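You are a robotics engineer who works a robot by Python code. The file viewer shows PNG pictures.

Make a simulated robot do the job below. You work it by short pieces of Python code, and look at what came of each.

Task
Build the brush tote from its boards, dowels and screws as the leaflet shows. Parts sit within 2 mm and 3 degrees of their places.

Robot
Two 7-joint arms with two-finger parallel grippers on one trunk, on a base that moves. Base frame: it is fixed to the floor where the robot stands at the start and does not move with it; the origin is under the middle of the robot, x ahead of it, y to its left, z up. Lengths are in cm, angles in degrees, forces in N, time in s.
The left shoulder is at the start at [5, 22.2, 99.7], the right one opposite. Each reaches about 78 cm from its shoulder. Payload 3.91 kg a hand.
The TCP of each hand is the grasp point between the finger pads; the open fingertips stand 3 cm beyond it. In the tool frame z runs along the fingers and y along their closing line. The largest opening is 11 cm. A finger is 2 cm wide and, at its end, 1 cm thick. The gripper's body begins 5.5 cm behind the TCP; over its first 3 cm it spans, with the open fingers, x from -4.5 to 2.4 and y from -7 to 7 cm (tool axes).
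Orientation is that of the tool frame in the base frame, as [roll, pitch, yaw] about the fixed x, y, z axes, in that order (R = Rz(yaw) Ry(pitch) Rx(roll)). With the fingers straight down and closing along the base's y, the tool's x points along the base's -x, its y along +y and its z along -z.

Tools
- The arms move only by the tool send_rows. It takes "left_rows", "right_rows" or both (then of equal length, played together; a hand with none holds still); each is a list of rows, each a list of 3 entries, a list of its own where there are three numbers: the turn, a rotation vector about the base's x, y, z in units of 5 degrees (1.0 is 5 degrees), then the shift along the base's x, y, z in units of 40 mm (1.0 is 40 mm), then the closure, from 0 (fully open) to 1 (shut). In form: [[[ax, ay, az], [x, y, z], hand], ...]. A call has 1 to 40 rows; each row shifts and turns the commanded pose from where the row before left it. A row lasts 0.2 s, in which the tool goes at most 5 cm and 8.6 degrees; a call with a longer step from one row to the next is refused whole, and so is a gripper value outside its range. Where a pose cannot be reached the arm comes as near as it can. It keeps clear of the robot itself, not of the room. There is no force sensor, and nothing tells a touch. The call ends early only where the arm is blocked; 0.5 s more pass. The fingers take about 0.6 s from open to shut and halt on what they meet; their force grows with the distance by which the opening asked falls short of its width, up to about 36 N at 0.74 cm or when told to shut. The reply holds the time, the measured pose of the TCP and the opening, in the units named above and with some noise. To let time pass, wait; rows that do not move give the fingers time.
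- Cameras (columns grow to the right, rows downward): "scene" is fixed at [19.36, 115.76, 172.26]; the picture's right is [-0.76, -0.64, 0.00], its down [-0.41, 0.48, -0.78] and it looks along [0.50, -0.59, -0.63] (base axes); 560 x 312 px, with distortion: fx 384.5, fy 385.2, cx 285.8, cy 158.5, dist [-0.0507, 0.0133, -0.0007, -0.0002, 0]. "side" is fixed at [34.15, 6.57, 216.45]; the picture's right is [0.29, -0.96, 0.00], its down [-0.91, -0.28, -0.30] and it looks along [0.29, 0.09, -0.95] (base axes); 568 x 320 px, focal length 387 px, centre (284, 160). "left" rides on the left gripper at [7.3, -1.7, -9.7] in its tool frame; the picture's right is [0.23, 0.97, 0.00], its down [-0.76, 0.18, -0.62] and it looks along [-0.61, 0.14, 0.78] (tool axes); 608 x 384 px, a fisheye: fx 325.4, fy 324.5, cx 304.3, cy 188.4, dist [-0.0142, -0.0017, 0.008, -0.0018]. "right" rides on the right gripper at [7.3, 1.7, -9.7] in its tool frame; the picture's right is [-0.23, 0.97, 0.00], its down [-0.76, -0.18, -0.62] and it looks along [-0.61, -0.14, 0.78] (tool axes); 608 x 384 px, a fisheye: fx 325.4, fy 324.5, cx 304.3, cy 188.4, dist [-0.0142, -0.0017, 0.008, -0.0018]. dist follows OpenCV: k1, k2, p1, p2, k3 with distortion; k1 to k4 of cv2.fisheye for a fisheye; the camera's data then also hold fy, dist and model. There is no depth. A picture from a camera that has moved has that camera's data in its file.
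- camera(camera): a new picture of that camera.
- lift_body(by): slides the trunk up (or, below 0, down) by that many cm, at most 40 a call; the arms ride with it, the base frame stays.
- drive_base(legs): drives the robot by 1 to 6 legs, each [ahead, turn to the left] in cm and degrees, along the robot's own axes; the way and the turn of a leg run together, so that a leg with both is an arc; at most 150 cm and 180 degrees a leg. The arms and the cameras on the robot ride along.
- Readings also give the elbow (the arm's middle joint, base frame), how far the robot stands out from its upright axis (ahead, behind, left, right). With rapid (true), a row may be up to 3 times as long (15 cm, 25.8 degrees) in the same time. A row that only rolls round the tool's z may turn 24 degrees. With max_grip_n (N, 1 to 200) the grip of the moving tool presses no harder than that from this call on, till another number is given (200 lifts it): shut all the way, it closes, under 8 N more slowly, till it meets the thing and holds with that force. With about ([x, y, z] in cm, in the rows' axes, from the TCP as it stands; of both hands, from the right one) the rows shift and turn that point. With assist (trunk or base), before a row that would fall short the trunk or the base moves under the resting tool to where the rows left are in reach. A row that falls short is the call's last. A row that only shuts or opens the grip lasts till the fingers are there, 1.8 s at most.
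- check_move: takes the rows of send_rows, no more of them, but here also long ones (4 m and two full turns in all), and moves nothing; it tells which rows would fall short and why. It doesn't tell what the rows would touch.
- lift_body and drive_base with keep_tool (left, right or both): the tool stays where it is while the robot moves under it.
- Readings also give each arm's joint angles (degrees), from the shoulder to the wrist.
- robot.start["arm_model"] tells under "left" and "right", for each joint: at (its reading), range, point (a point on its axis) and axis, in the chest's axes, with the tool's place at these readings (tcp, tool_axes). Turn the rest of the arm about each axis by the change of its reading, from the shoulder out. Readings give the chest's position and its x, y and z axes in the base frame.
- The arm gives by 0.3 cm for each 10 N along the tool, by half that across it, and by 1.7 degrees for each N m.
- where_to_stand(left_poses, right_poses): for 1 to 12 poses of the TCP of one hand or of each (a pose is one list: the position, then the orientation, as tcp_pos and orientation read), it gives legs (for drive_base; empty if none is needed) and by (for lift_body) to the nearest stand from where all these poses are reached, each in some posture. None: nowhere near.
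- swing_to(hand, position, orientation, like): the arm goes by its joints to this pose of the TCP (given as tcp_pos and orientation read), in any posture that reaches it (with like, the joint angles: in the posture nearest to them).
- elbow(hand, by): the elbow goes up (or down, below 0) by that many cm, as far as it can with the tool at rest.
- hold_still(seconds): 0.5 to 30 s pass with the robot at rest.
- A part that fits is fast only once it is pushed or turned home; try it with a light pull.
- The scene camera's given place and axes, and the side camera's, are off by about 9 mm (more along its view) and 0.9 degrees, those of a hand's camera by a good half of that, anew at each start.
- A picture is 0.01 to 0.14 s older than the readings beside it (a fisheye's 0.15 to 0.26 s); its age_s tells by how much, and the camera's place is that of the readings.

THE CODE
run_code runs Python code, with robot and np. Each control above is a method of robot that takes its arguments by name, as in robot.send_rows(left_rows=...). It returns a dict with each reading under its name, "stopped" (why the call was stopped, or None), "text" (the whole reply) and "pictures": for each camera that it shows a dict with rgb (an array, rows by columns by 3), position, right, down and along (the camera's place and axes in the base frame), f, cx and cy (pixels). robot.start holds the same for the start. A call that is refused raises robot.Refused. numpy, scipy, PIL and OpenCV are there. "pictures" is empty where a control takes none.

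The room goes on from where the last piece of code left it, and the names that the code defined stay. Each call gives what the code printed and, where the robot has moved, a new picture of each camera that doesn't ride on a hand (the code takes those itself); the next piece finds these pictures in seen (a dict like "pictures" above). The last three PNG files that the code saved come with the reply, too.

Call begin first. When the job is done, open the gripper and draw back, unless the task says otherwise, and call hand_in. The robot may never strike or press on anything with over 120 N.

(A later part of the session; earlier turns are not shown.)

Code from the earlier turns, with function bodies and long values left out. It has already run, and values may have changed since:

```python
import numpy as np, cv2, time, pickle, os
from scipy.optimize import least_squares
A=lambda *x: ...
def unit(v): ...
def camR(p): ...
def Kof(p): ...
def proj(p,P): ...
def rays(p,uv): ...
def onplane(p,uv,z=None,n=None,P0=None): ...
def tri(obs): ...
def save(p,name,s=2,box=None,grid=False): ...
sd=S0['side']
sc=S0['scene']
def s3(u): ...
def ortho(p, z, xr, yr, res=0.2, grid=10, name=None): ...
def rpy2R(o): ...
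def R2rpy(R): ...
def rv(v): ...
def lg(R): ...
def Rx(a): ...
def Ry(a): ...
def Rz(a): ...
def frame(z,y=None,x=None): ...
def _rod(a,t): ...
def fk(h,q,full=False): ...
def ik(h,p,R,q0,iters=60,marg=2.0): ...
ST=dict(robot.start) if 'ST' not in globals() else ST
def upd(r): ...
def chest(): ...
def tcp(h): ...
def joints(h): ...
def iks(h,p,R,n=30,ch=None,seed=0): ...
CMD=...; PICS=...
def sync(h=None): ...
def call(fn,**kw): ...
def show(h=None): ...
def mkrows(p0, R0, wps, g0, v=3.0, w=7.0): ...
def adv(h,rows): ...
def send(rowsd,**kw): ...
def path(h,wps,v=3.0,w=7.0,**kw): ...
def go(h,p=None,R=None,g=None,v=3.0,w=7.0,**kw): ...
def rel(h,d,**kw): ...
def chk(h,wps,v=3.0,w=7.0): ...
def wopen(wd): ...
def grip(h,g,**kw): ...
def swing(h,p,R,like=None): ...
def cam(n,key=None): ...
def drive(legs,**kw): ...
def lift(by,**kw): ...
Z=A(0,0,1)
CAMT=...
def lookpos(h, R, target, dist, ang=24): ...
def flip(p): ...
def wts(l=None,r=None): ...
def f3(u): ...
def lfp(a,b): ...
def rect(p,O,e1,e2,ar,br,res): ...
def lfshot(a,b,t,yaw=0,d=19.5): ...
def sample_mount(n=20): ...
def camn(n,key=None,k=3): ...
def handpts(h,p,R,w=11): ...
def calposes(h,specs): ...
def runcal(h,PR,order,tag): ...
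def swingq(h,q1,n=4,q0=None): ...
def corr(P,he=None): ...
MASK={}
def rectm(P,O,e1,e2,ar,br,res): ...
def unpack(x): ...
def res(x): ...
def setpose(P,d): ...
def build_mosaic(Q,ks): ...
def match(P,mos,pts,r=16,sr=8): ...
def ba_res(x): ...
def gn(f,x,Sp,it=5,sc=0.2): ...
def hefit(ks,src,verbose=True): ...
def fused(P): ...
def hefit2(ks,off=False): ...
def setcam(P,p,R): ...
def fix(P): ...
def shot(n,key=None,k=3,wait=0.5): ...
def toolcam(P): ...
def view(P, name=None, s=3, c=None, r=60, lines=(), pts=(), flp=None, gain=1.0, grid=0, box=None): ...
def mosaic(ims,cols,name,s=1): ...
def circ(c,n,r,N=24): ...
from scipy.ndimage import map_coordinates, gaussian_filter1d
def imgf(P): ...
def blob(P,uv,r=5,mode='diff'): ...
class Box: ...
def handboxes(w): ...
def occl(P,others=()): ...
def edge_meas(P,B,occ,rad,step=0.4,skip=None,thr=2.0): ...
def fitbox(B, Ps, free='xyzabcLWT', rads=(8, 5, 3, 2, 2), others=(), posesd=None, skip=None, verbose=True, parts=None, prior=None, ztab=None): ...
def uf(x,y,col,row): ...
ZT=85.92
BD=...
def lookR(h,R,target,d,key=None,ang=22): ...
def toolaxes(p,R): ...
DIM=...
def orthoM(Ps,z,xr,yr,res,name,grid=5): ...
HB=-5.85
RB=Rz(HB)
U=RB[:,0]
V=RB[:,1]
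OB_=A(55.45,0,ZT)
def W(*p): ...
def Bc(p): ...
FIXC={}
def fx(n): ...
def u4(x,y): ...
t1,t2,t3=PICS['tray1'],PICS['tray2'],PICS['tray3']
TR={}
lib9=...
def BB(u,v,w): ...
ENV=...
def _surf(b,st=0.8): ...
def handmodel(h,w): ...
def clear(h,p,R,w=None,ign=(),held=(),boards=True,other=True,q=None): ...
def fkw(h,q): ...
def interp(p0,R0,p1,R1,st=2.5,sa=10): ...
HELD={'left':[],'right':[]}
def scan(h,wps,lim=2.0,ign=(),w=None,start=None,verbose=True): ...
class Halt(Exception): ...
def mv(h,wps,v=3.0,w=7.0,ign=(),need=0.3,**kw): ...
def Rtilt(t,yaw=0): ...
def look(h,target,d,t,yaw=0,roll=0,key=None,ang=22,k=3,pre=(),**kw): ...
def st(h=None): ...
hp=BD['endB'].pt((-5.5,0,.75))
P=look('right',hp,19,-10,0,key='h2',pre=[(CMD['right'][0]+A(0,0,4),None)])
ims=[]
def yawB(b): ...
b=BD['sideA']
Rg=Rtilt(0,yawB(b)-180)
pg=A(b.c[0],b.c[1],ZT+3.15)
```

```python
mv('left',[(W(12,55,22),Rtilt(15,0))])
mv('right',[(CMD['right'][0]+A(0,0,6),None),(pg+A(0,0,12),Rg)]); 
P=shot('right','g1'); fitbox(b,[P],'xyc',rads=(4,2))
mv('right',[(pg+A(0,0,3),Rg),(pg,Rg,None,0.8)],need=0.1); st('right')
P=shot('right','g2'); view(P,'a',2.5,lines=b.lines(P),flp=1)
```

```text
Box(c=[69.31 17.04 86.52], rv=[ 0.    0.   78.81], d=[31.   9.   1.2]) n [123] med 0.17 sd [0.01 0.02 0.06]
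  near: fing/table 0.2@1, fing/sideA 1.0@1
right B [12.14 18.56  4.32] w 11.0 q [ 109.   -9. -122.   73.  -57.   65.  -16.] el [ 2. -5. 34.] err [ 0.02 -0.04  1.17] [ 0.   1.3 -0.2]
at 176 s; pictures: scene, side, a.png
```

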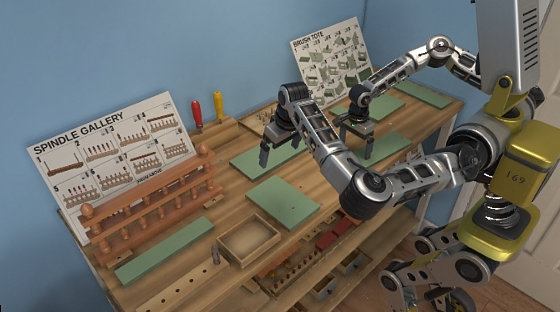

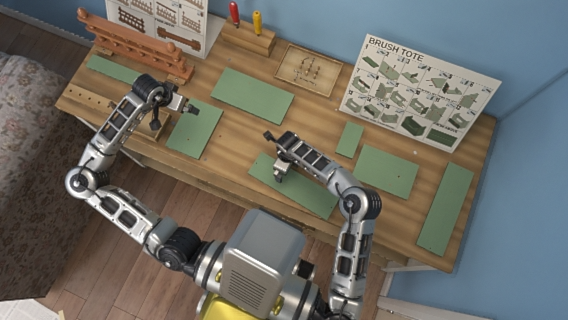

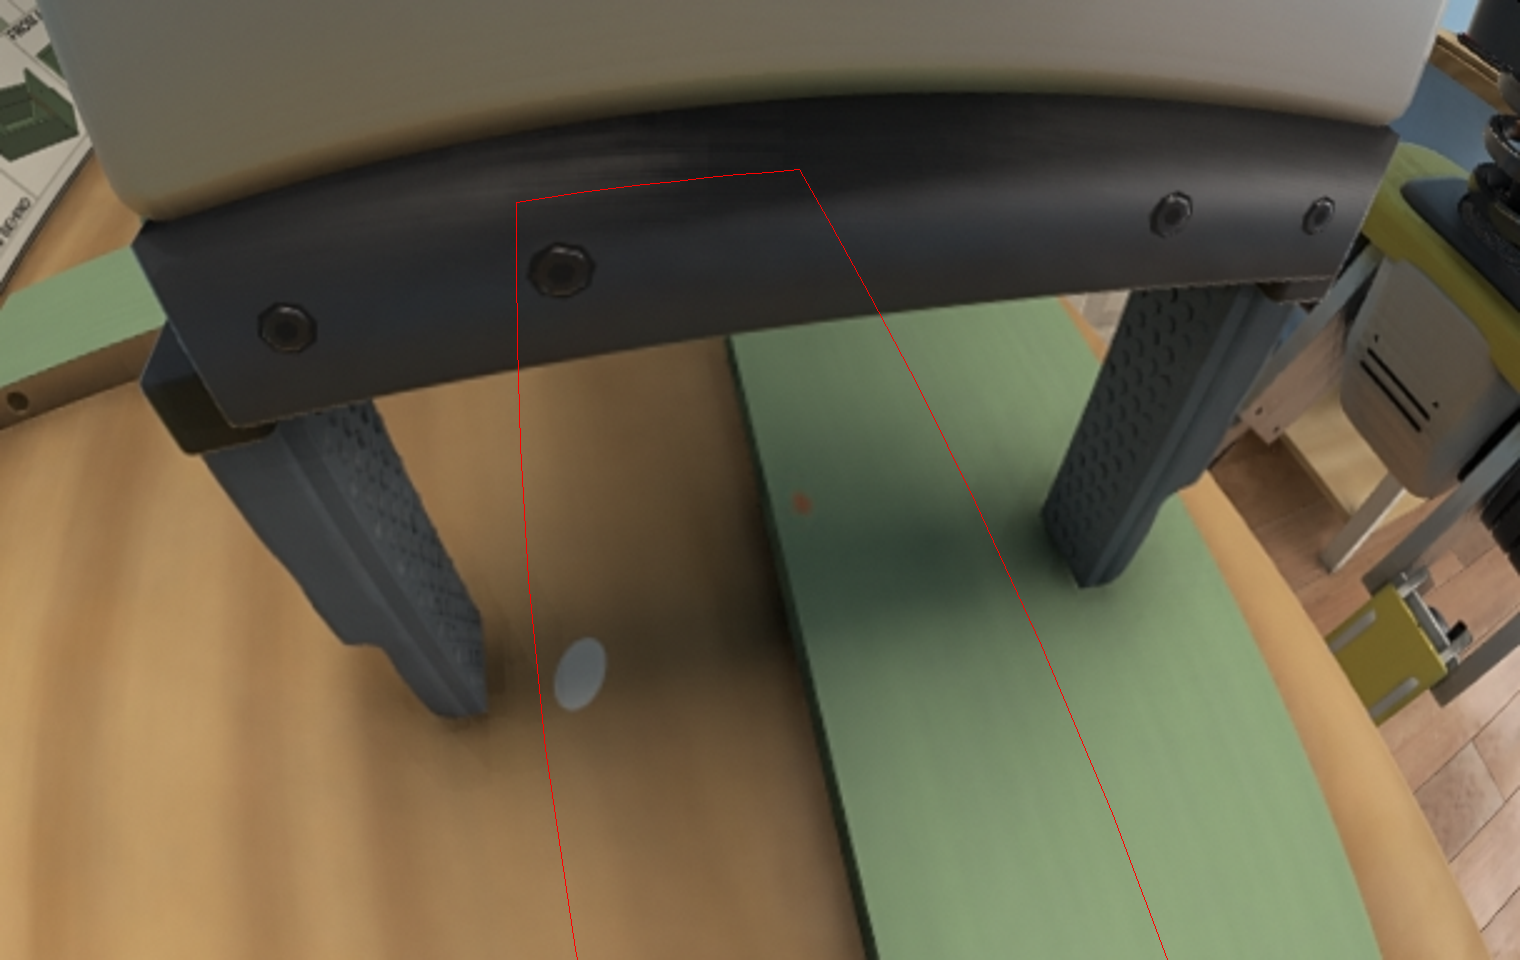

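```python
rel('right',(0,0,6),v=1.5); st('right'); print(ST['chest position'])
view(PICS['g1'],'a',2.5,lines=b.lines(PICS['g1']),flp=1)
P=shot('right','g3'); view(P,'b',2.5,lines=b.lines(P),flp=1)
```

```text
right B [12.   18.56  9.32] w 10.98 q [ 115.   -7. -118.   75.  -56.   70.  -16.] el [ 1. -6. 37.] err [-0.13 -0.05  0.17] [-0.4  0.1 -0.4]
[25.58, 13.88, 111.83]
at 178 s; pictures: scene, side, a.png, b.png
```

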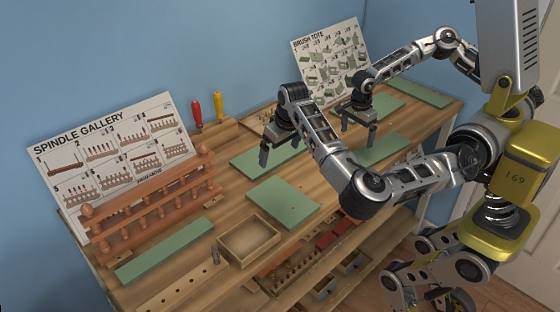

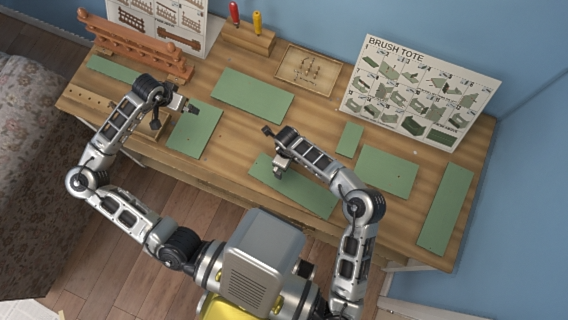

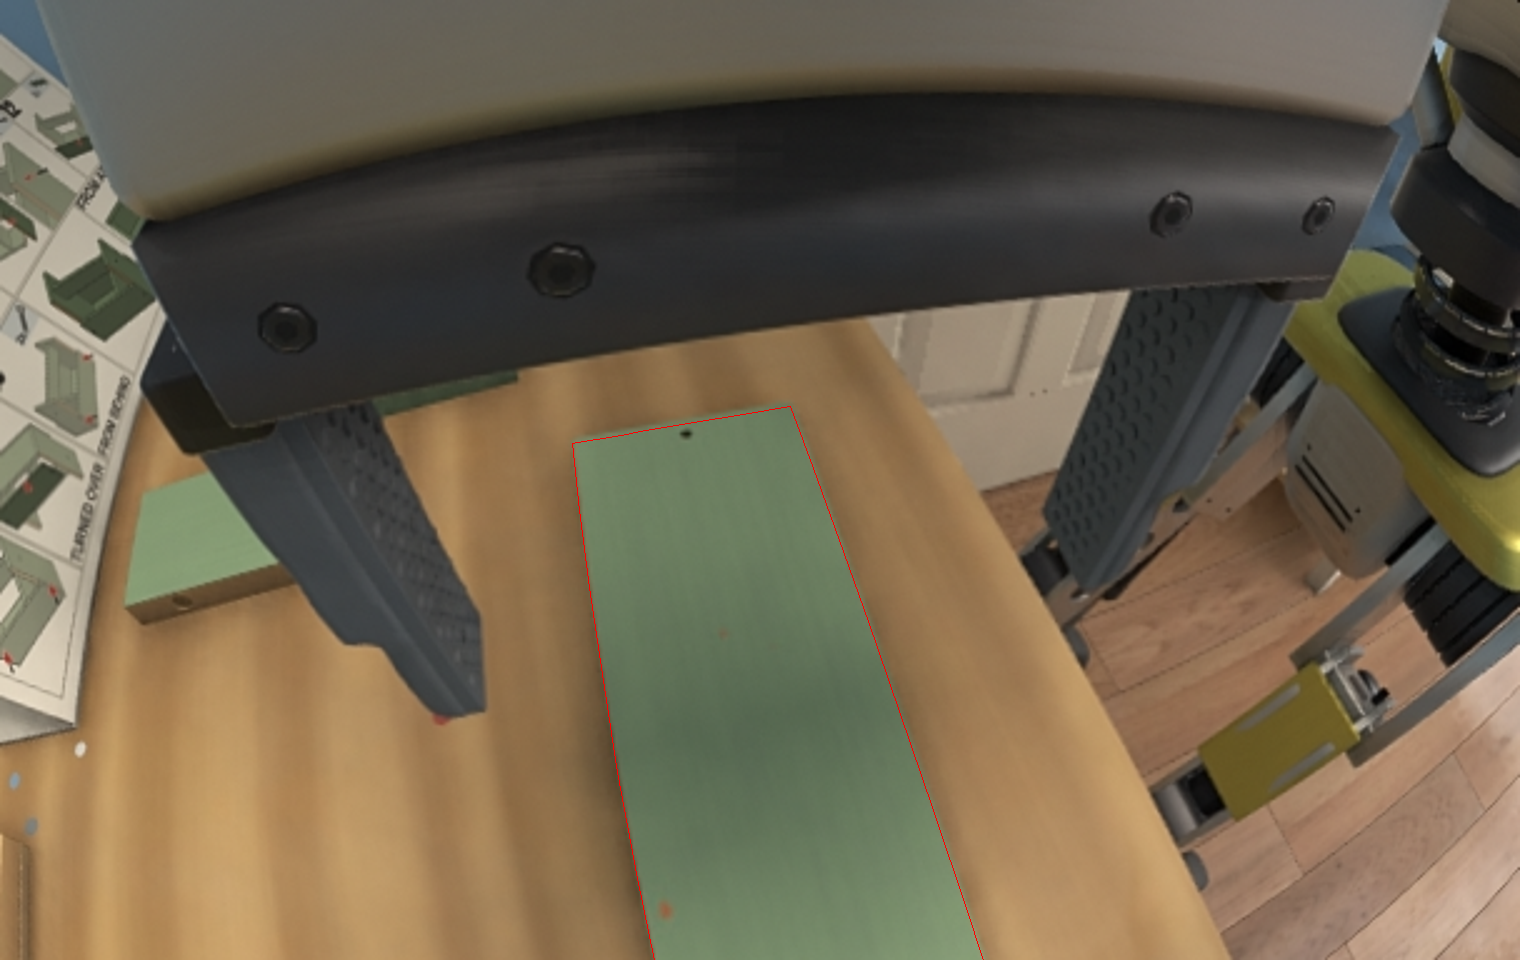

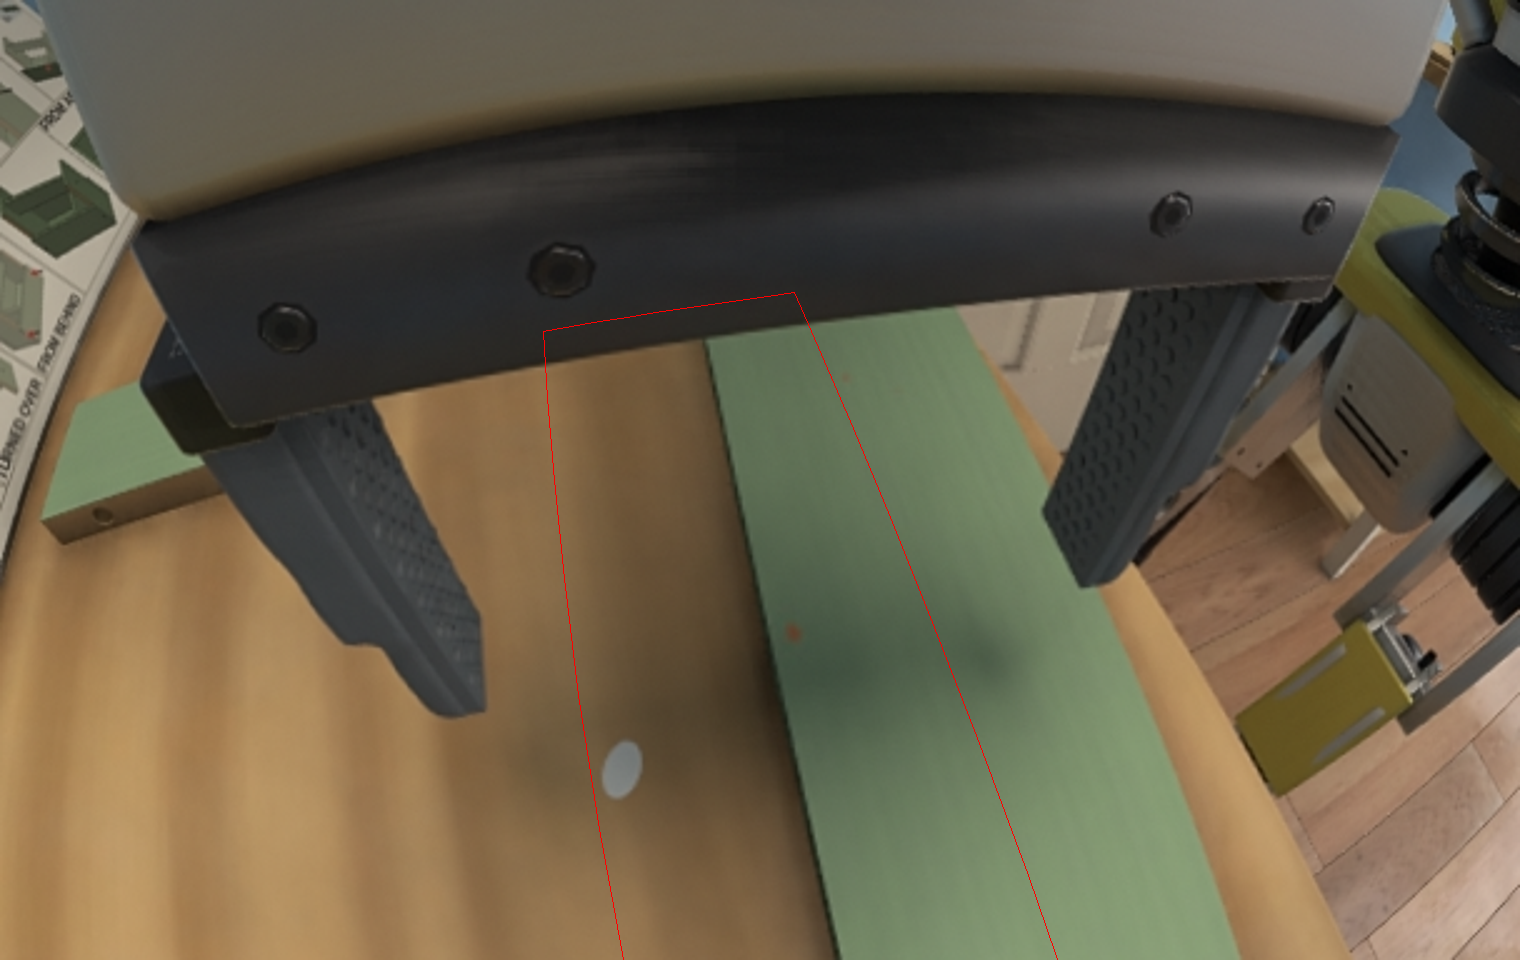

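```python
lib10=r'''
def greenmask(P):
    im=imgf(P); r,g,b=im[...,0],im[...,1],im[...,2]
    return ((g>r*1.04)&(g>b*1.10)).astype(np.uint8)
def coarse(B,Ps,rng=(6,6,12),others=()):
    # grid search of a lying board on the green mask
    best=None; G=np.array([(x,y) for x in np.linspace(-1,1,13) for y in np.linspace(-1,1,7)])
    inn=np.c_[G*(B.d[:2]/2-0.25),np.full(len(G),B.d[2]/2)]; e=G[np.abs(G).max(1)>.99]; out=np.c_[e*(B.d[:2]/2+0.9),np.full(len(e),B.d[2]/2)]
    if B.R[2,2]<0: inn[:,2]*=-1; out[:,2]*=-1
    Ms=[]
    for P in Ps:
        m=greenmask(P).astype(np.float32)*2-1
        if P['name'] in MASK: m[~MASK[P['name']]]=0
        Ms.append(cv2.GaussianBlur(m,(0,0),1.5))
    def sc(x):
        b=Box(B.c+U*x[0]+V*x[1],Rz(x[2])@B.R,B.d); s=0
        for P,m in zip(Ps,Ms):
            for L,sg in((inn,1),(out,-1)):
                uv=proj(P,b.pt(L)); s+=sg*map_coordinates(m,[uv[:,1],uv[:,0]],order=1).mean()
        return s,b
    x=np.zeros(3); r=A(rng)
    for it in range(4):
        c=[(sc(x+r*A(i,j,k))[0],i,j,k) for i in np.linspace(-1,1,7) for j in np.linspace(-1,1,7) for k in np.linspace(-1,1,5)]
        x=x+r*A(max(c)[1:]); r=r*0.35
    return sc(x)[1]
def relocate(n,Ps,rng=(6,6,12),free='xyc'):
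    b=coarse(BD[n],Ps,rng); old=BD[n]
    b=fitbox(b,Ps,free,rads=(5,3,2,2),others=[c for m,c in BD.items() if m!=n],verbose=False,prior=(2,5)); BD[n]=b
    print(n,'B',Bc(b.c).round(2),'yaw %.2f'%yawB(b),'moved',((b.c-old.c)@RB).round(2),'%.2f'%lg(b.R@old.R.T)[2]); return b
def yawB(b): x=b.R[:,0]@RB; return np.degrees(np.arctan2(x[1],x[0]))
def perr(h): return tcp(h)[0]-CMD[h][0]
def guarded(h,p,R=None,step=0.5,tol=0.35,g=None,verbose=False,**kw):
    # go to p in steps; stop when the lag along the way passes tol. returns True if p was reached
    p0,R0=CMD[h]; R=R0 if R is None else R; d=A(p)-p0; L=np.linalg.norm(d); u=d/max(L,1e-9); n=int(max(1,np.ceil(L/step-1e-6))); e0=perr(h); r=lg(R@R0.T); log=[]
    for i in range(1,n+1):
        go(h,p0+d*i/n,rv(r*i/n)@R0,g,v=1.0,**kw); lag=-(perr(h)-e0)@u; log.append(round(lag,2))
        if lag>tol:
            print('  contact: step %d/%d lag'%(i,n),[float(x) for x in log]); return False
    if verbose: print('  lag',[float(x) for x in log])
    return True
'''
open('lib10.py','w').write(lib10); exec(lib10)
b=relocate('sideA',[fx('side'),fx('scene'),PICS['g3']],(8,8,12))
Ps=[fx('side'),fx('scene')]
for n in ['bottom','endA','endB','div','sideB','handle']: print(n,(fitbox(BD[n],Ps,'xyc',rads=(3,2),verbose=False).c-BD[n].c)@RB)
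```

```text
sideA B [ 6.61 14.1   0.6 ] yaw 81.85 moved [-5.51 -4.51  0.  ] -2.86
bottom [-0.06 -0.02  0.  ]
endA [ 0.11 -0.07  0.  ]
endB [ 0.06 -0.04  0.  ]
div [-0.03 -0.01  0.  ]
sideB [ 0.12 -0.    0.  ]
handle [ 0.03 -0.03  0.  ]
at 178 s; pictures: none, as the robot has not moved
```

```python
b=BD['sideA']; Rg=Rtilt(0,yawB(b)-180); pg=A(b.c[0],b.c[1],ZT+3.2)
mv('right',[(pg+A(0,0,6),Rg)],v=2)
P=shot('right'); b=relocate('sideA',[P,fx('side')],(2,2,4))
mv('right',[(pg+A(0,0,2.5),Rg)],v=1.5)
P=shot('right'); b=relocate('sideA',[P,fx('side')],(2,2,4))
assert np.linalg.norm((b.c-pg)[:2])<0.5
print(guarded('right',pg,verbose=True)); st('right')
P=shot('right','g2'); view(P,'a',2,lines=b.lines(P),flp=1)
```

```text
sideA B [ 6.66 14.08  0.6 ] yaw 81.98 moved [ 0.04 -0.02  0.  ] 0.13
  near: fing/sideA 1.9@0
sideA B [ 6.61 14.07  0.6 ] yaw 82.06 moved [-0.05 -0.01  0.  ] 0.07
  lag [-0.15, -0.02, 0.16, -0.06, -0.05]
True
right B [ 6.47 14.08  3.2 ] w 10.98 q [ 116.   -2. -125.   97.  -62.   55.   -2.] el [ 1. -9. 38.] err [-0.14 -0.02  0.  ] [-0.3  0.  -0.2]
at 185 s; pictures: scene, side, a.png
```

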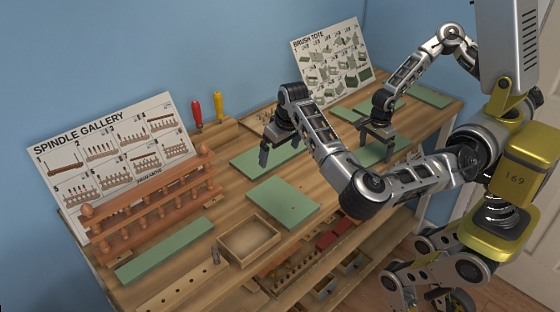

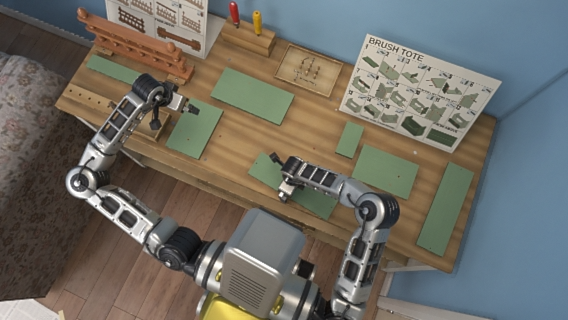

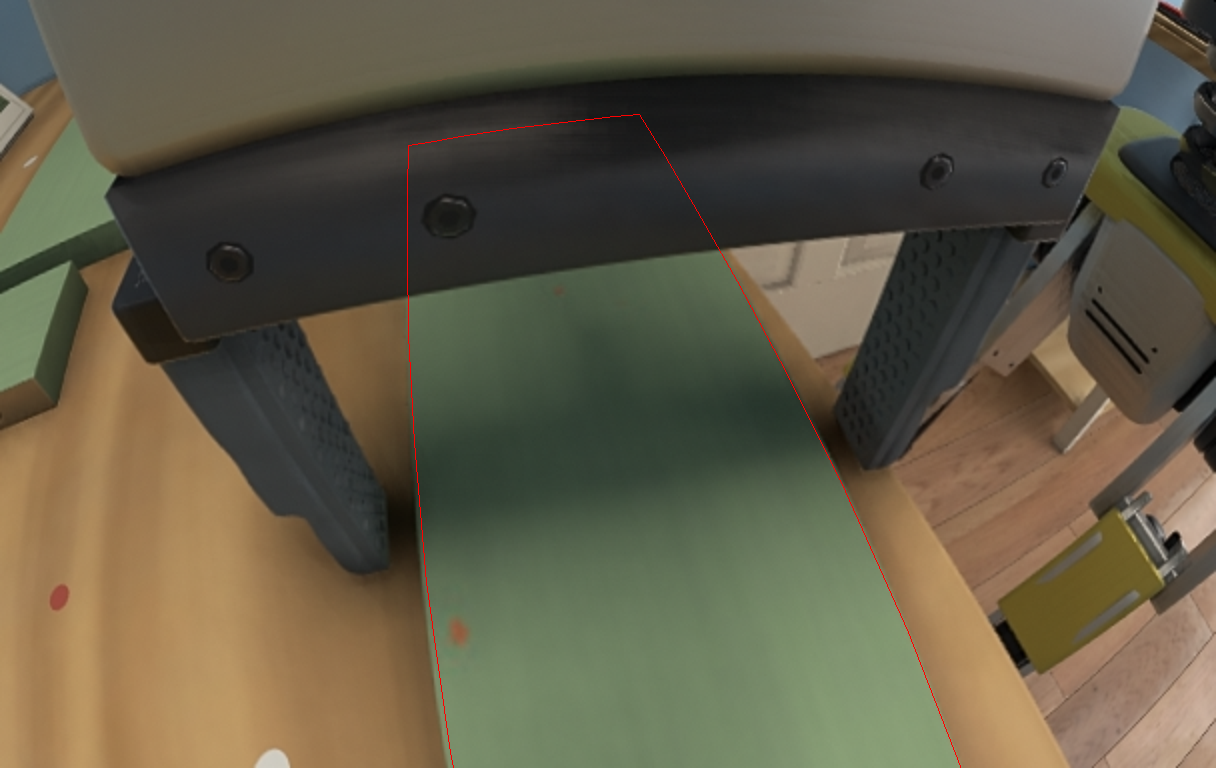

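```python
grip('right',1.0); print(ST['right_grip_width'])
P=shot('right'); Bh=fitbox(BD['sideA'],[P,fx('side')],'xyc',rads=(4,2),prior=(1,2)).inv(*P['tool']); print(Bh)
HELD['right']=[('sideA',Bh)]
rel('right',(0,0,3),v=1); st('right'); P=shot('right'); view(P,'a',2,lines=Bh.tf(*P['tool']).lines(P),flp=1)
print(Bc(chest()[0]))
def Redge(s,yaw=0): return frame(Rz(yaw)@U,y=Z*s)
for h,v_ in(('left',30),('right',10)):
  for back in(0,15):
    c,C=chest()
    for s in(1,-1):
        L=iks(h,W(-3.3,v_,0.6),Redge(s),12,ch=(c-U*back,C)); print(h,back,s,[(int(m),q.round(0),Bc(e).round(0)) for m,q,e in L[:2]])
```

```text
8.94
Box(c=[63.25 13.35 86.52], rv=[ 0.    0.   75.97], d=[31.   9.   1.2]) n [27, 110] med 0.24 sd [0.01 0.04 0.09]
Box(c=[-0.   -0.13  2.76], rv=[-179.83    0.07    0.36], d=[31.   9.   1.2])
right B [ 6.44 14.16  6.29] w 8.94 q [ 119.    0. -122.   97.  -60.   59.   -3.] el [ -0. -10.  39.] err [-0.17  0.06  0.09] [-0.3  0.  -0.1]
[-31.19  10.79  25.73]
left 0 1 [(7, array([ -56.,    9.,  -12.,  136.,   53.,   18., -146.]), array([-49.,  38.,   8.])), (7, array([ -54.,   17.,  -16.,  136.,   67.,   26., -158.]), array([-48.,  42.,   7.]))]
left 0 -1 [(7, array([ -54.,   18.,  -16.,  136., -113.,  -26., -158.]), array([-48.,  42.,   7.])), (7, array([ -55.,   12.,  -13.,  136., -122.,  -20., -150.]), array([-49.,  39.,   8.]))]
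left 15 1 [(20, array([-23.,  -1.,  -6., 123., -29., -11., -64.]), array([-51.,  33.,  -2.])), (20, array([-13.,  32., -29., 123., -64., -40.,  -7.]), array([-45.,  48.,   0.]))]
left 15 -1 [(19, array([-23.,  -4.,  -4., 123., -14., -10.,  99.]), array([-51.,  31.,  -2.])), (10, array([ -24.,  -12.,    1.,  123., -151.,   11., -129.]), array([-51.,  27.,  -2.]))]
right 0 1 [(5, array([ -54.,  -18.,  -37.,  119., -157.,  -24., -150.]), array([-48.,  -1.,   8.])), (4, array([-10.,  15., -73., 119., -92., -72., 168.]), array([-31., -17.,  -3.]))]
right 0 -1 [(25, array([ -25.,    9.,  -60.,  119., -102.,  -56.,  -10.]), array([-38., -14.,  -2.])), (25, array([-12.,  14., -71., 119., -93., -70., -12.]), array([-32., -17.,  -3.]))]
right 15 1 [(11, array([ -7.,  -3., -43., 107., -83., -42., 161.]), array([-44.,  -9.,  -4.])), (10, array([  59.,   13., -113.,  107.,  145.,  105.,   17.]), array([-17., -17.,  10.]))]
right 15 -1 [(24, array([ -3.,   2., -48., 107., -79., -49., -18.]), array([-42., -11.,  -4.])), (20, array([ -7.,  -2., -44., 107., -82., -43., -19.]), array([-44.,  -9.,  -4.]))]
at 188 s; pictures: scene, side, a.png
```

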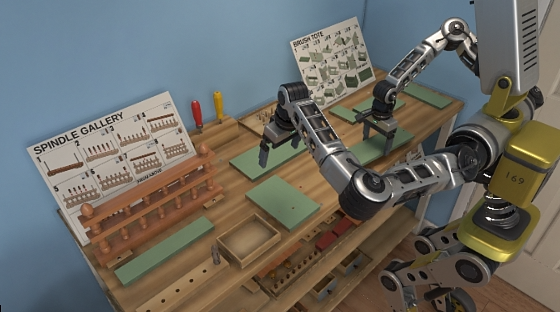

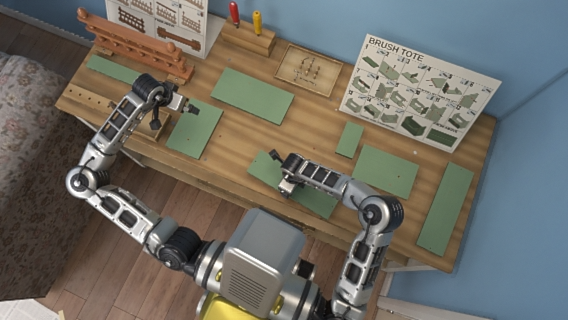

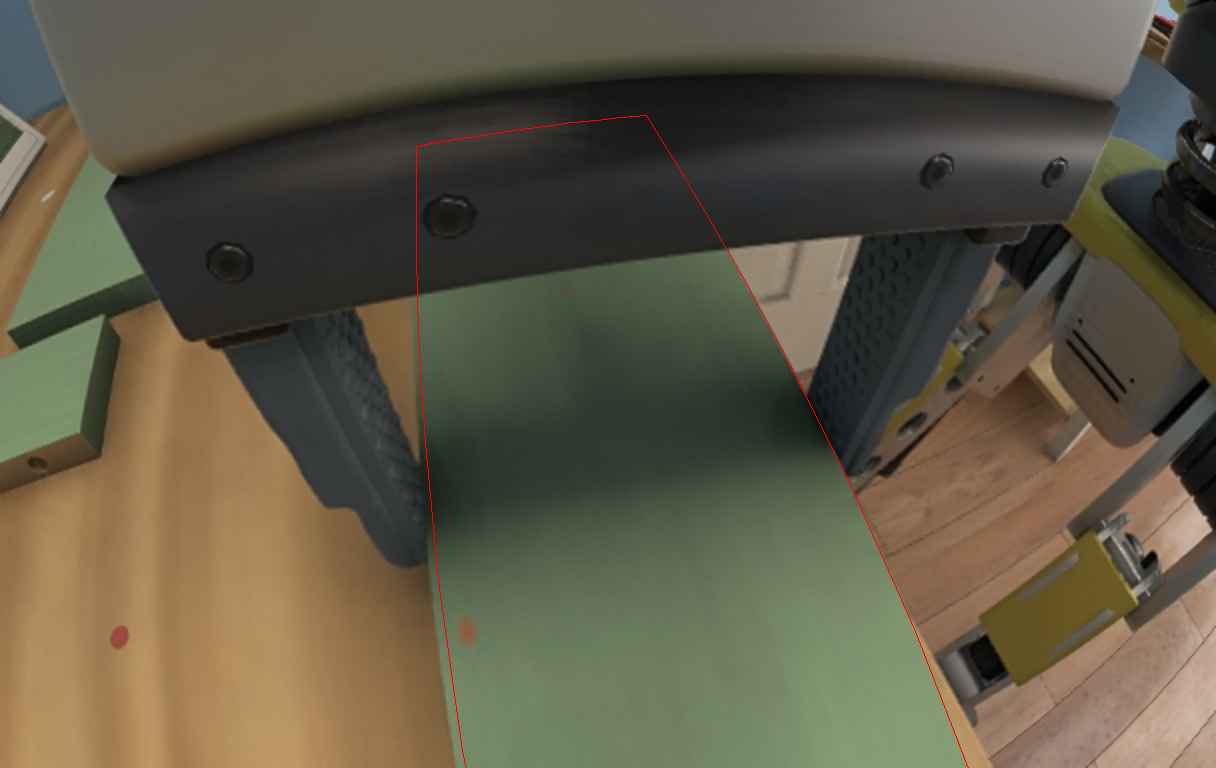

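```python
def setdown(h,name,Bh,Bt,up=3,extra=0.15,ign=(),v=2.0):
    # carry the held box (tool-frame pose Bh) to Bt
    R=Bt.R@Bh.R.T; p=Bt.c-R@Bh.c
    mv(h,[(p+A(0,0,up),R),(p+A(0,0,0.6),R,None,1.0)],v=v,ign=ign,need=0.1)
    guarded(h,p-A(0,0,extra),step=0.25,tol=0.2,verbose=True); st(h)
def release(h,name,wd=11,up=6):
    grip(h,wopen(wd))
    if HELD[h]:
        BD[name]=HELD[h][0][1].tf(*tcp(h)); HELD[h]=[]
def flat(n,c,yaw,flip=False):
    d=A(DIM[n]); return Box(W(c[0],c[1],d[2]/2),Rz(HB+yaw)@(Rx(180) if flip else np.eye(3)),d)
def snapflat(n):
    b=BD[n]; BD[n]=flat(n,Bc(b.c),yawB(b),b.R[2,2]<0); return BD[n]
Bh.c[1]=0
mv('left',[(W(10,62,24),Rtilt(15,0))])
setdown('right','sideA',Bh,flat('sideA',(0.9,25),90))
release('right','sideA'); snapflat('sideA'); rel('right',(0,0,10),v=2)
P=shot('right'); relocate('sideA',[P],(1,1,2))
view(P,'a',2,lines=BD['sideA'].lines(P)+[[W(0,-10,0),W(0,50,0)]],flp=1)
```

```text
Traceback (most recent call last):
  File "code47", line 16, in <module>
    mv('left',[(W(10,62,24),Rtilt(15,0))])
    ~~^^^^^^^^^^^^^^^^^^^^^^^^^^^^^^^^^^^^
Halt: left hand would fall short: row 1 (row 1: joint 7 at its end (1 is at the shoulder); short by 1.8 cm and 0.0 degrees; another posture of the arm reaches the last pose; with assist the robot looks for a place from which the rows are in reach)
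at 188 s; pictures: scene, side
```

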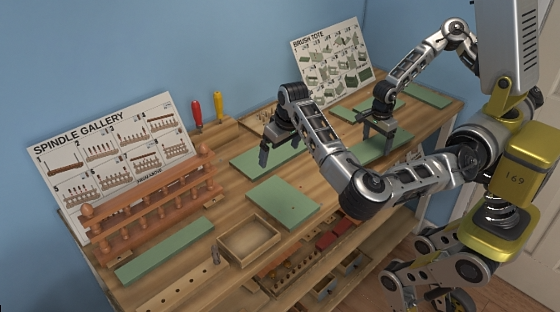

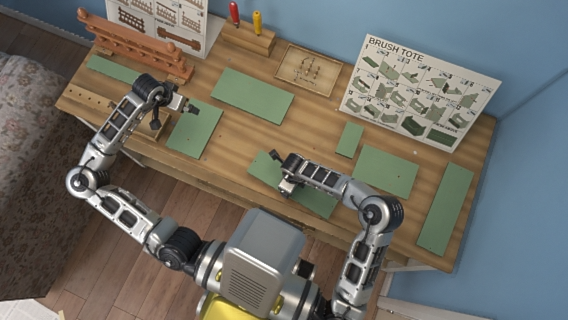

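```python
mv('left',[(W(10,58,24),Rtilt(15,30))])
setdown('right','sideA',Bh,flat('sideA',(0.9,25),90))
release('right','sideA'); snapflat('sideA'); rel('right',(0,0,10),v=2)
P=shot('right'); relocate('sideA',[P],(1,1,2))
view(P,'a',2,lines=BD['sideA'].lines(P)+[[W(0,-10,0),W(0,50,0)]],flp=1)
```

```text
near: held:sideA/table 0.6@1, fing/table 1.1@1
  contact: step 3/3 lag [0.04, 0.18, 0.23]
right B [ 0.81 24.85  3.34] w 8.94 q [ 111.  -18. -115.   85.  -65.   63.    3.] el [ 0. -1. 35.] err [-0.08 -0.16  0.13] [-0.1 -0.  -0.4]
sideA B [ 0.83 24.93  0.6 ] yaw 89.63 moved [-0.02 -0.07  0.  ] 0.04
at 196 s; pictures: scene, side, a.png
```

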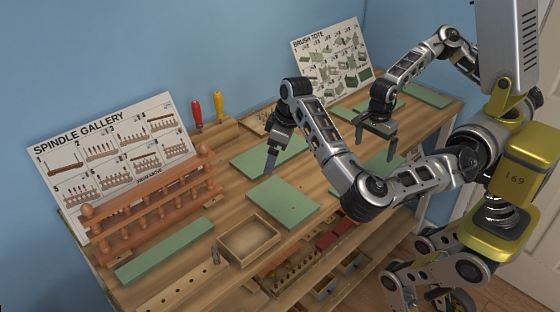

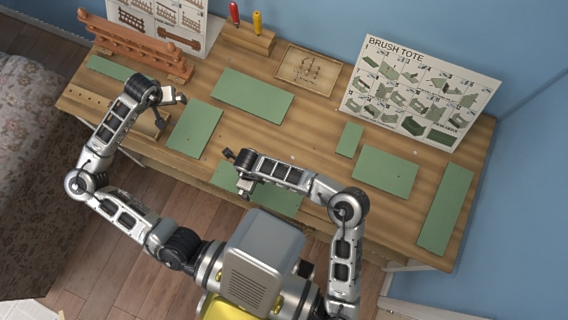

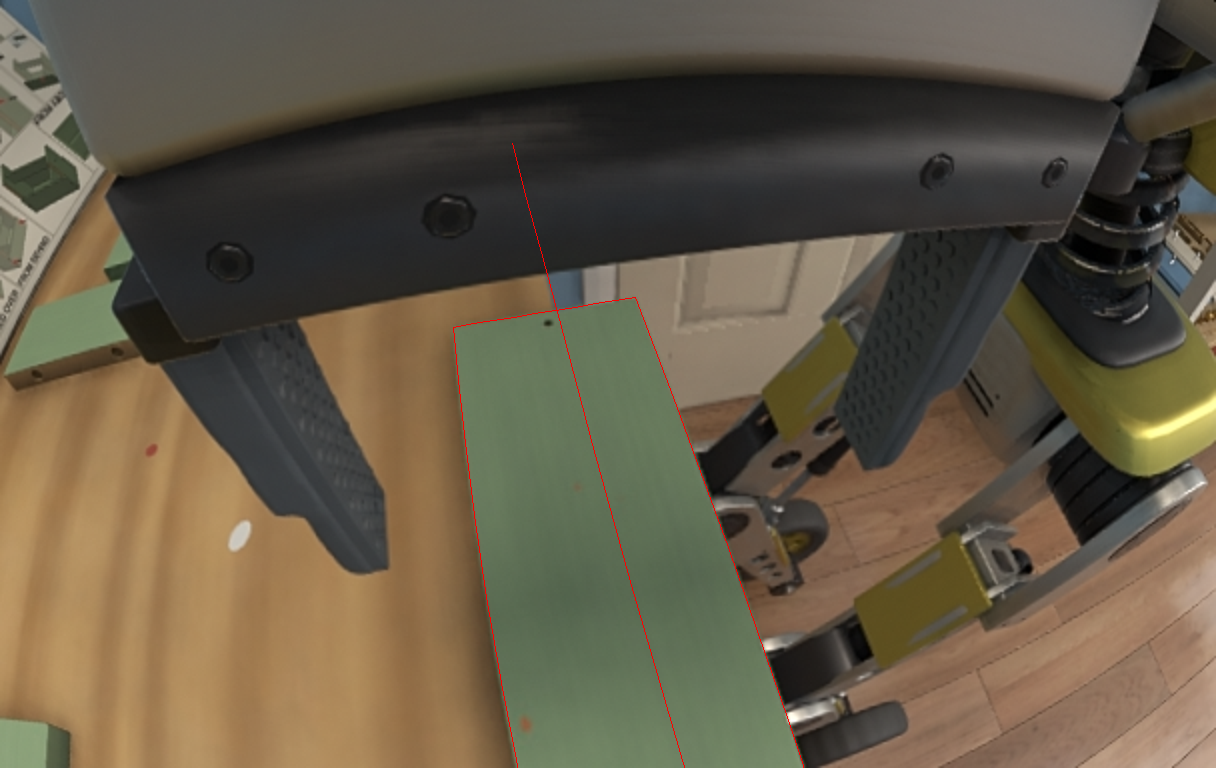

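```python
mv('right',[(W(5,0,24),Rtilt(10,-20))])
drive([[-22,0]]); st(); print(Bc(chest()[0]))
for s in(1,-1):
    wps=[(W(-10,38,18),frame(U-Z*0.6,y=V+Z*s*0.8),None),(W(-11,25,8),Redge(s),None),(W(-11,25,0.6),Redge(s),None),(W(-3.4,25,0.6),Redge(s),None)]
    print(s,chk('left',wps)); print(scan('left',wps,ign=('sideA',)))
```

```text
base [3.76, 16.77, -6.1] [45.4, 29.3, 56.9, 43.1]
left B [-12.22  58.26  23.99] w 11.02 q [ 142.   79. -118.   96.  -89.  102. -136.] el [-42.  62.  31.] err [0. 0. 0.] [0. 0. 0.]
right B [-16.91   0.09  24.11] w 11.0 q [125.  34. -94. 114. -68.  94. -81.] el [-28. -26.  40.] err [0. 0. 0.] [0. 0. 0.]
[-53.19  10.94  25.74]
1 left hand would fall short: row 2, 3, 4 (row 2: joint 4 at its end (1 is at the shoulder); short by 15.5 cm and 59.0 degrees; another posture of the arm reaches the last pose; with assist the robot looks for a place from which the rows are in reach)
  near: fing/table 1.0@3
1.038315944209665
-1 left hand would fall short: row 2, 3, 4 (row 2: joint 4 at its end (1 is at the shoulder); short by 15.4 cm and 59.0 degrees; another posture of the arm reaches the last pose; with assist the robot looks for a place from which the rows are in reach)
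  near: fing/table 1.0@3
1.038315944209665
at 200 s; pictures: scene, side
```

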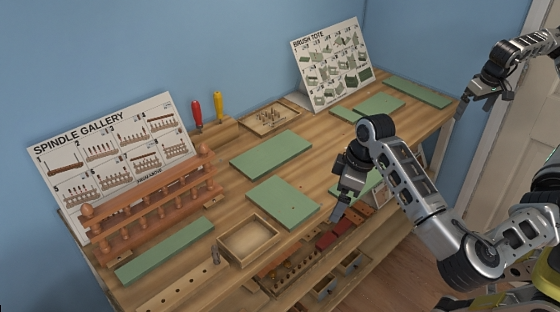

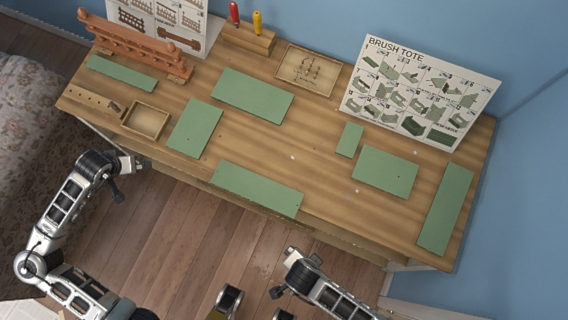

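```python
for s in(1,-1):
    for m,q,e in iks('left',W(-9,27,12),Redge(s),30)[:30:2]: print(s,int(m),q.round(0),Bc(e).round(0))
print(joints('left'))
```

```text
1 6 [-10.   2. -16. 137. -26. -40. -71.] [-51.  34.  -4.]
1 6 [ -9.   5. -17. 137. -28. -41. -66.] [-51.  35.  -4.]
1 6 [  1.  26. -30. 137. -38. -55. -39.] [-46.  45.  -1.]
1 6 [  3.  30. -33. 137. 141.  57. 145.] [-45.  47.  -1.]
1 6 [ -5.  15. -23. 137. 146.  47. 128.] [-49.  40.  -3.]
1 3 [-12.  -6. -13. 137. 160.  37.  98.] [-52.  30.  -4.]
1 2 [ -14.  -21.   -6.  137.   -3.  -34. -109.] [-53.  22.  -2.]
1 2 [  69.   52. -104.  137.  148.   90. -170.] [-29.  55.  18.]
1 2 [ -14.  -21.   -6.  137.   -3.  -34. -110.] [-53.  22.  -2.]
-1 6 [-12.  -8. -12. 137. -18. -36.  95.] [-52.  29.  -3.]
-1 6 [ 17.  43. -49. 137. 141.  69. -20.] [-40.  52.   4.]
-1 6 [-11.  -1. -15. 137. 156.  39. -75.] [-52.  32.  -4.]
-1 6 [  83.   48. -119.  137.  -28.  -96. -161.] [-27.  54.  22.]
-1 5 [ 26.  47. -58. 137. -39. -74. 167.] [-38.  54.   7.]
-1 2 [  70.   52. -105.  137.  -31.  -91. -169.] [-29.  55.  18.]
-1 2 [-14. -21.  -6. 137.  -3. -34.  71.] [-53.  22.  -2.]
-1 2 [-14. -21.  -6. 137.  -3. -34.  71.] [-53.  22.  -2.]
-1 2 [-14. -21.  -6. 137.  -3. -34.  70.] [-53.  22.  -2.]
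[ 142.    78.6 -118.    95.6  -89.1  101.5 -135.8]
at 200 s; pictures: none, as the robot has not moved
```

```python
for s in(1,-1):
    wps=[(W(5,38,18),frame(U-Z*0.5,y=V+Z*s*0.8),None),(W(3,28,14),Redge(s),None),(W(-8,25,9),Redge(s),None),(W(-8,25,0.6),Redge(s),None),(W(-3.4,25,0.6),Redge(s),None)]
    print(s,chk('left',wps)); print(scan('left',wps))
```

```text
1 left hand would fall short: row 2, 3, 4, 5 (row 2: joint 5 at its end (1 is at the shoulder); short by 7.5 cm and 41.0 degrees; another posture of the arm reaches the last pose; with assist the robot looks for a place from which the rows are in reach)
  near: fing/table 1.0@4, fing/sideA 1.4@3
1.038315944209665
-1 left hand would fall short: row 2, 3, 4, 5 (row 2: joint 5 at its end (1 is at the shoulder); short by 7.3 cm and 39.0 degrees; another posture of the arm reaches the last pose; with assist the robot looks for a place from which the rows are in reach)
  near: fing/table 1.0@4, fing/sideA 1.4@3
1.038315944209665
at 200 s; pictures: scene, side
```

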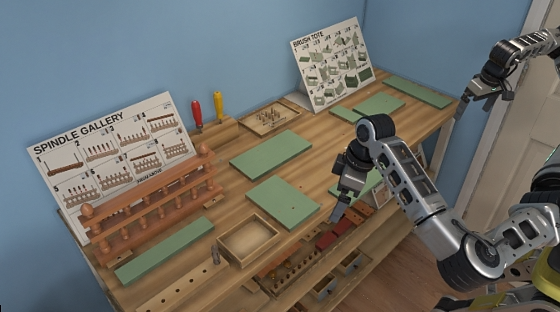

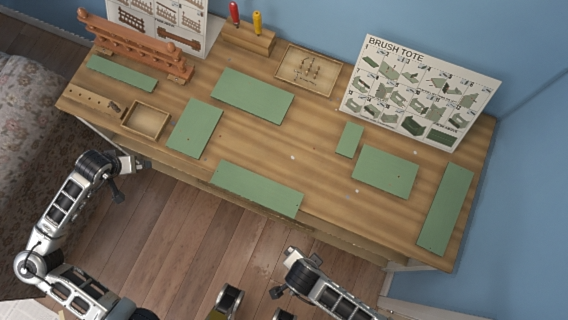

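```python
def jscan(h,qs,n=10,verbose=True,ign=()):
    q0=joints(h); dmin=99
    for q1 in qs:
        for s in np.linspace(0,1,n+1)[1:]:
            q=q0+(A(q1)-q0)*s; p,R,pts=fkw(h,q); c=clear(h,p,R,None,ign,HELD[h],q=q); k=min(c,key=c.get) if c else None; d=c[k] if c else 99; dmin=min(dmin,d)
            if verbose: print('  ',Bc(p).round(0),(R[:,2]@RB).round(1),'el',Bc(pts[3]).round(0),k,round(d,1))
        q0=A(q1)
    return dmin
def iknear(h,p,R,q0):
    c,C=chest(); q,ep,er=ik(h,C.T@(A(p)-c),C.T@R,q0,iters=100)
    if ep>0.1 or er>0.3: print('ik miss',ep,er)
    return q
qT=iknear('left',W(0,30,16),Redge(1),A(20,35,-50,115,-45,-55,-20)); print(qT)
jscan('left',[qT])
```

```text
[ 29.03  41.6  -39.7  124.69 -21.5  -59.41 -25.77]
   [-7. 51. 23.] [ 0.4 -0.1 -0.9] el [-40.  61.  31.] ('fing', 'endA') 20.4
   [-4. 42. 22.] [ 0.5 -0.3 -0.8] el [-38.  61.  31.] ('fing', 'sideA') 16.0
   [-3. 33. 22.] [ 0.5 -0.6 -0.7] el [-35.  60.  30.] ('fing', 'sideA') 14.5
   [-2. 26. 24.] [ 0.5 -0.8 -0.4] el [-33.  59.  28.] ('fing', 'sideA') 15.4
   [-3. 21. 25.] [ 0.5 -0.9 -0.2] el [-31.  58.  25.] ('fing', 'other3') 12.2
   [-3. 18. 27.] [ 0.5 -0.9  0.1] el [-30.  57.  21.] ('fing', 'other3') 9.1
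   [-2. 19. 28.] [ 0.6 -0.7  0.3] el [-30.  56.  18.] ('fing', 'other3') 10.0
   [-0. 21. 27.] [ 0.8 -0.5  0.3] el [-31.  54.  14.] ('body', 'other3') 11.3
   [ 1. 25. 23.] [ 0.9 -0.2  0.2] el [-33.  53.  10.] ('body', 'sideA') 11.4
   [-0. 30. 16.] [ 1. -0. -0.] el [-35.  52.   6.] ('fing', 'sideA') 7.8
at 200 s; pictures: none, as the robot has not moved
```

```python
def swingq(h,q1,n=4):
    q0=joints(h)
    for s in np.linspace(0,1,n+1)[1:]:
        q=q0+(A(q1)-q0)*s; p,R,pts=fkw(h,q)
        try: swing(h,p,R,like=q); print(' ',round(s,2),joints(h).round(0))
        except robot.Refused as e: print(s,'refused',e)
swingq('left',qT,4); st('left')
s=1
wps=[(W(-8,25,9),Redge(s),None),(W(-8,25,0.6),Redge(s),None),(W(-3.4,25,0.6),Redge(s),None),(W(0,25,18),Redge(s),None)]
for sg in(1,-1): print(sg,chk('left',wps+[(None,rv(U*90*sg)@Redge(s),None),(None,Redge(-s),None),(W(-3.4,25,0.6),None,None),(W(-8,25,0.6),None,None)]))
```

```text
0.25 [ 111.   70.  -95.  103.  -73.   62. -108.]
  0.5 [ 88.  61. -83. 111. -52.  19. -83.]
0.75 refused it found no way there; nothing moved
  1.0 [ 46.  52. -62. 125. -22. -65.  -8.]
left B [-0.18 29.95 15.82] w 11.02 q [ 46.  52. -62. 125. -22. -65.  -8.] el [-33.  55.  13.] err [-0.04 -0.09 -0.12] [ 0.  -0.1 -0. ]
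1 every row is in reach
-1 every row is in reach
at 207 s; pictures: scene, side
```

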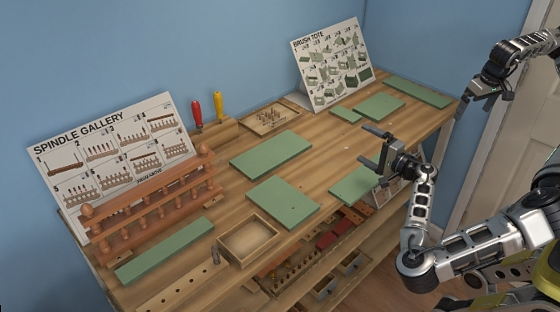

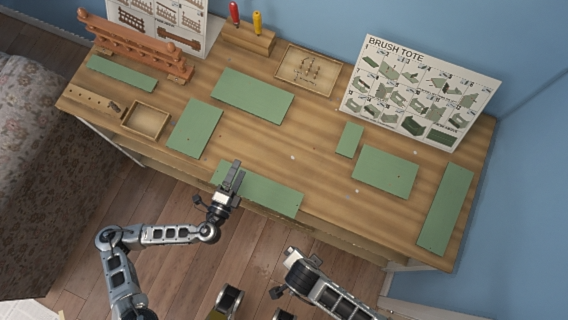

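```python
b=BD['sideA']; c=Bc(b.c); R=Redge(1,yawB(b)-90)
mv('left',[(W(-8,c[1],9),R,wopen(5)),(W(-8,c[1],0.6),R)],v=2)
P=shot('left'); view(P,'a',2,lines=b.lines(P))
print(guarded('left',W(-3.4,c[1],0.6),step=1.0,tol=0.3,verbose=True)); st('left')
P=shot('left'); view(P,'b',2,lines=b.lines(P))
```

```text
near: fing/sideA 1.4@1
  lag [-0.14, 0.03, -0.11, -0.02, -0.13]
True
left B [-3.34 24.93  0.47] w 5.01 q [ 32.  40. -74. 110. -52. -67.   8.] el [-35.  51.   6.] err [ 0.06  0.   -0.13] [ 0.1 -0.1  0.3]
at 214 s; pictures: scene, side, a.png, b.png
```

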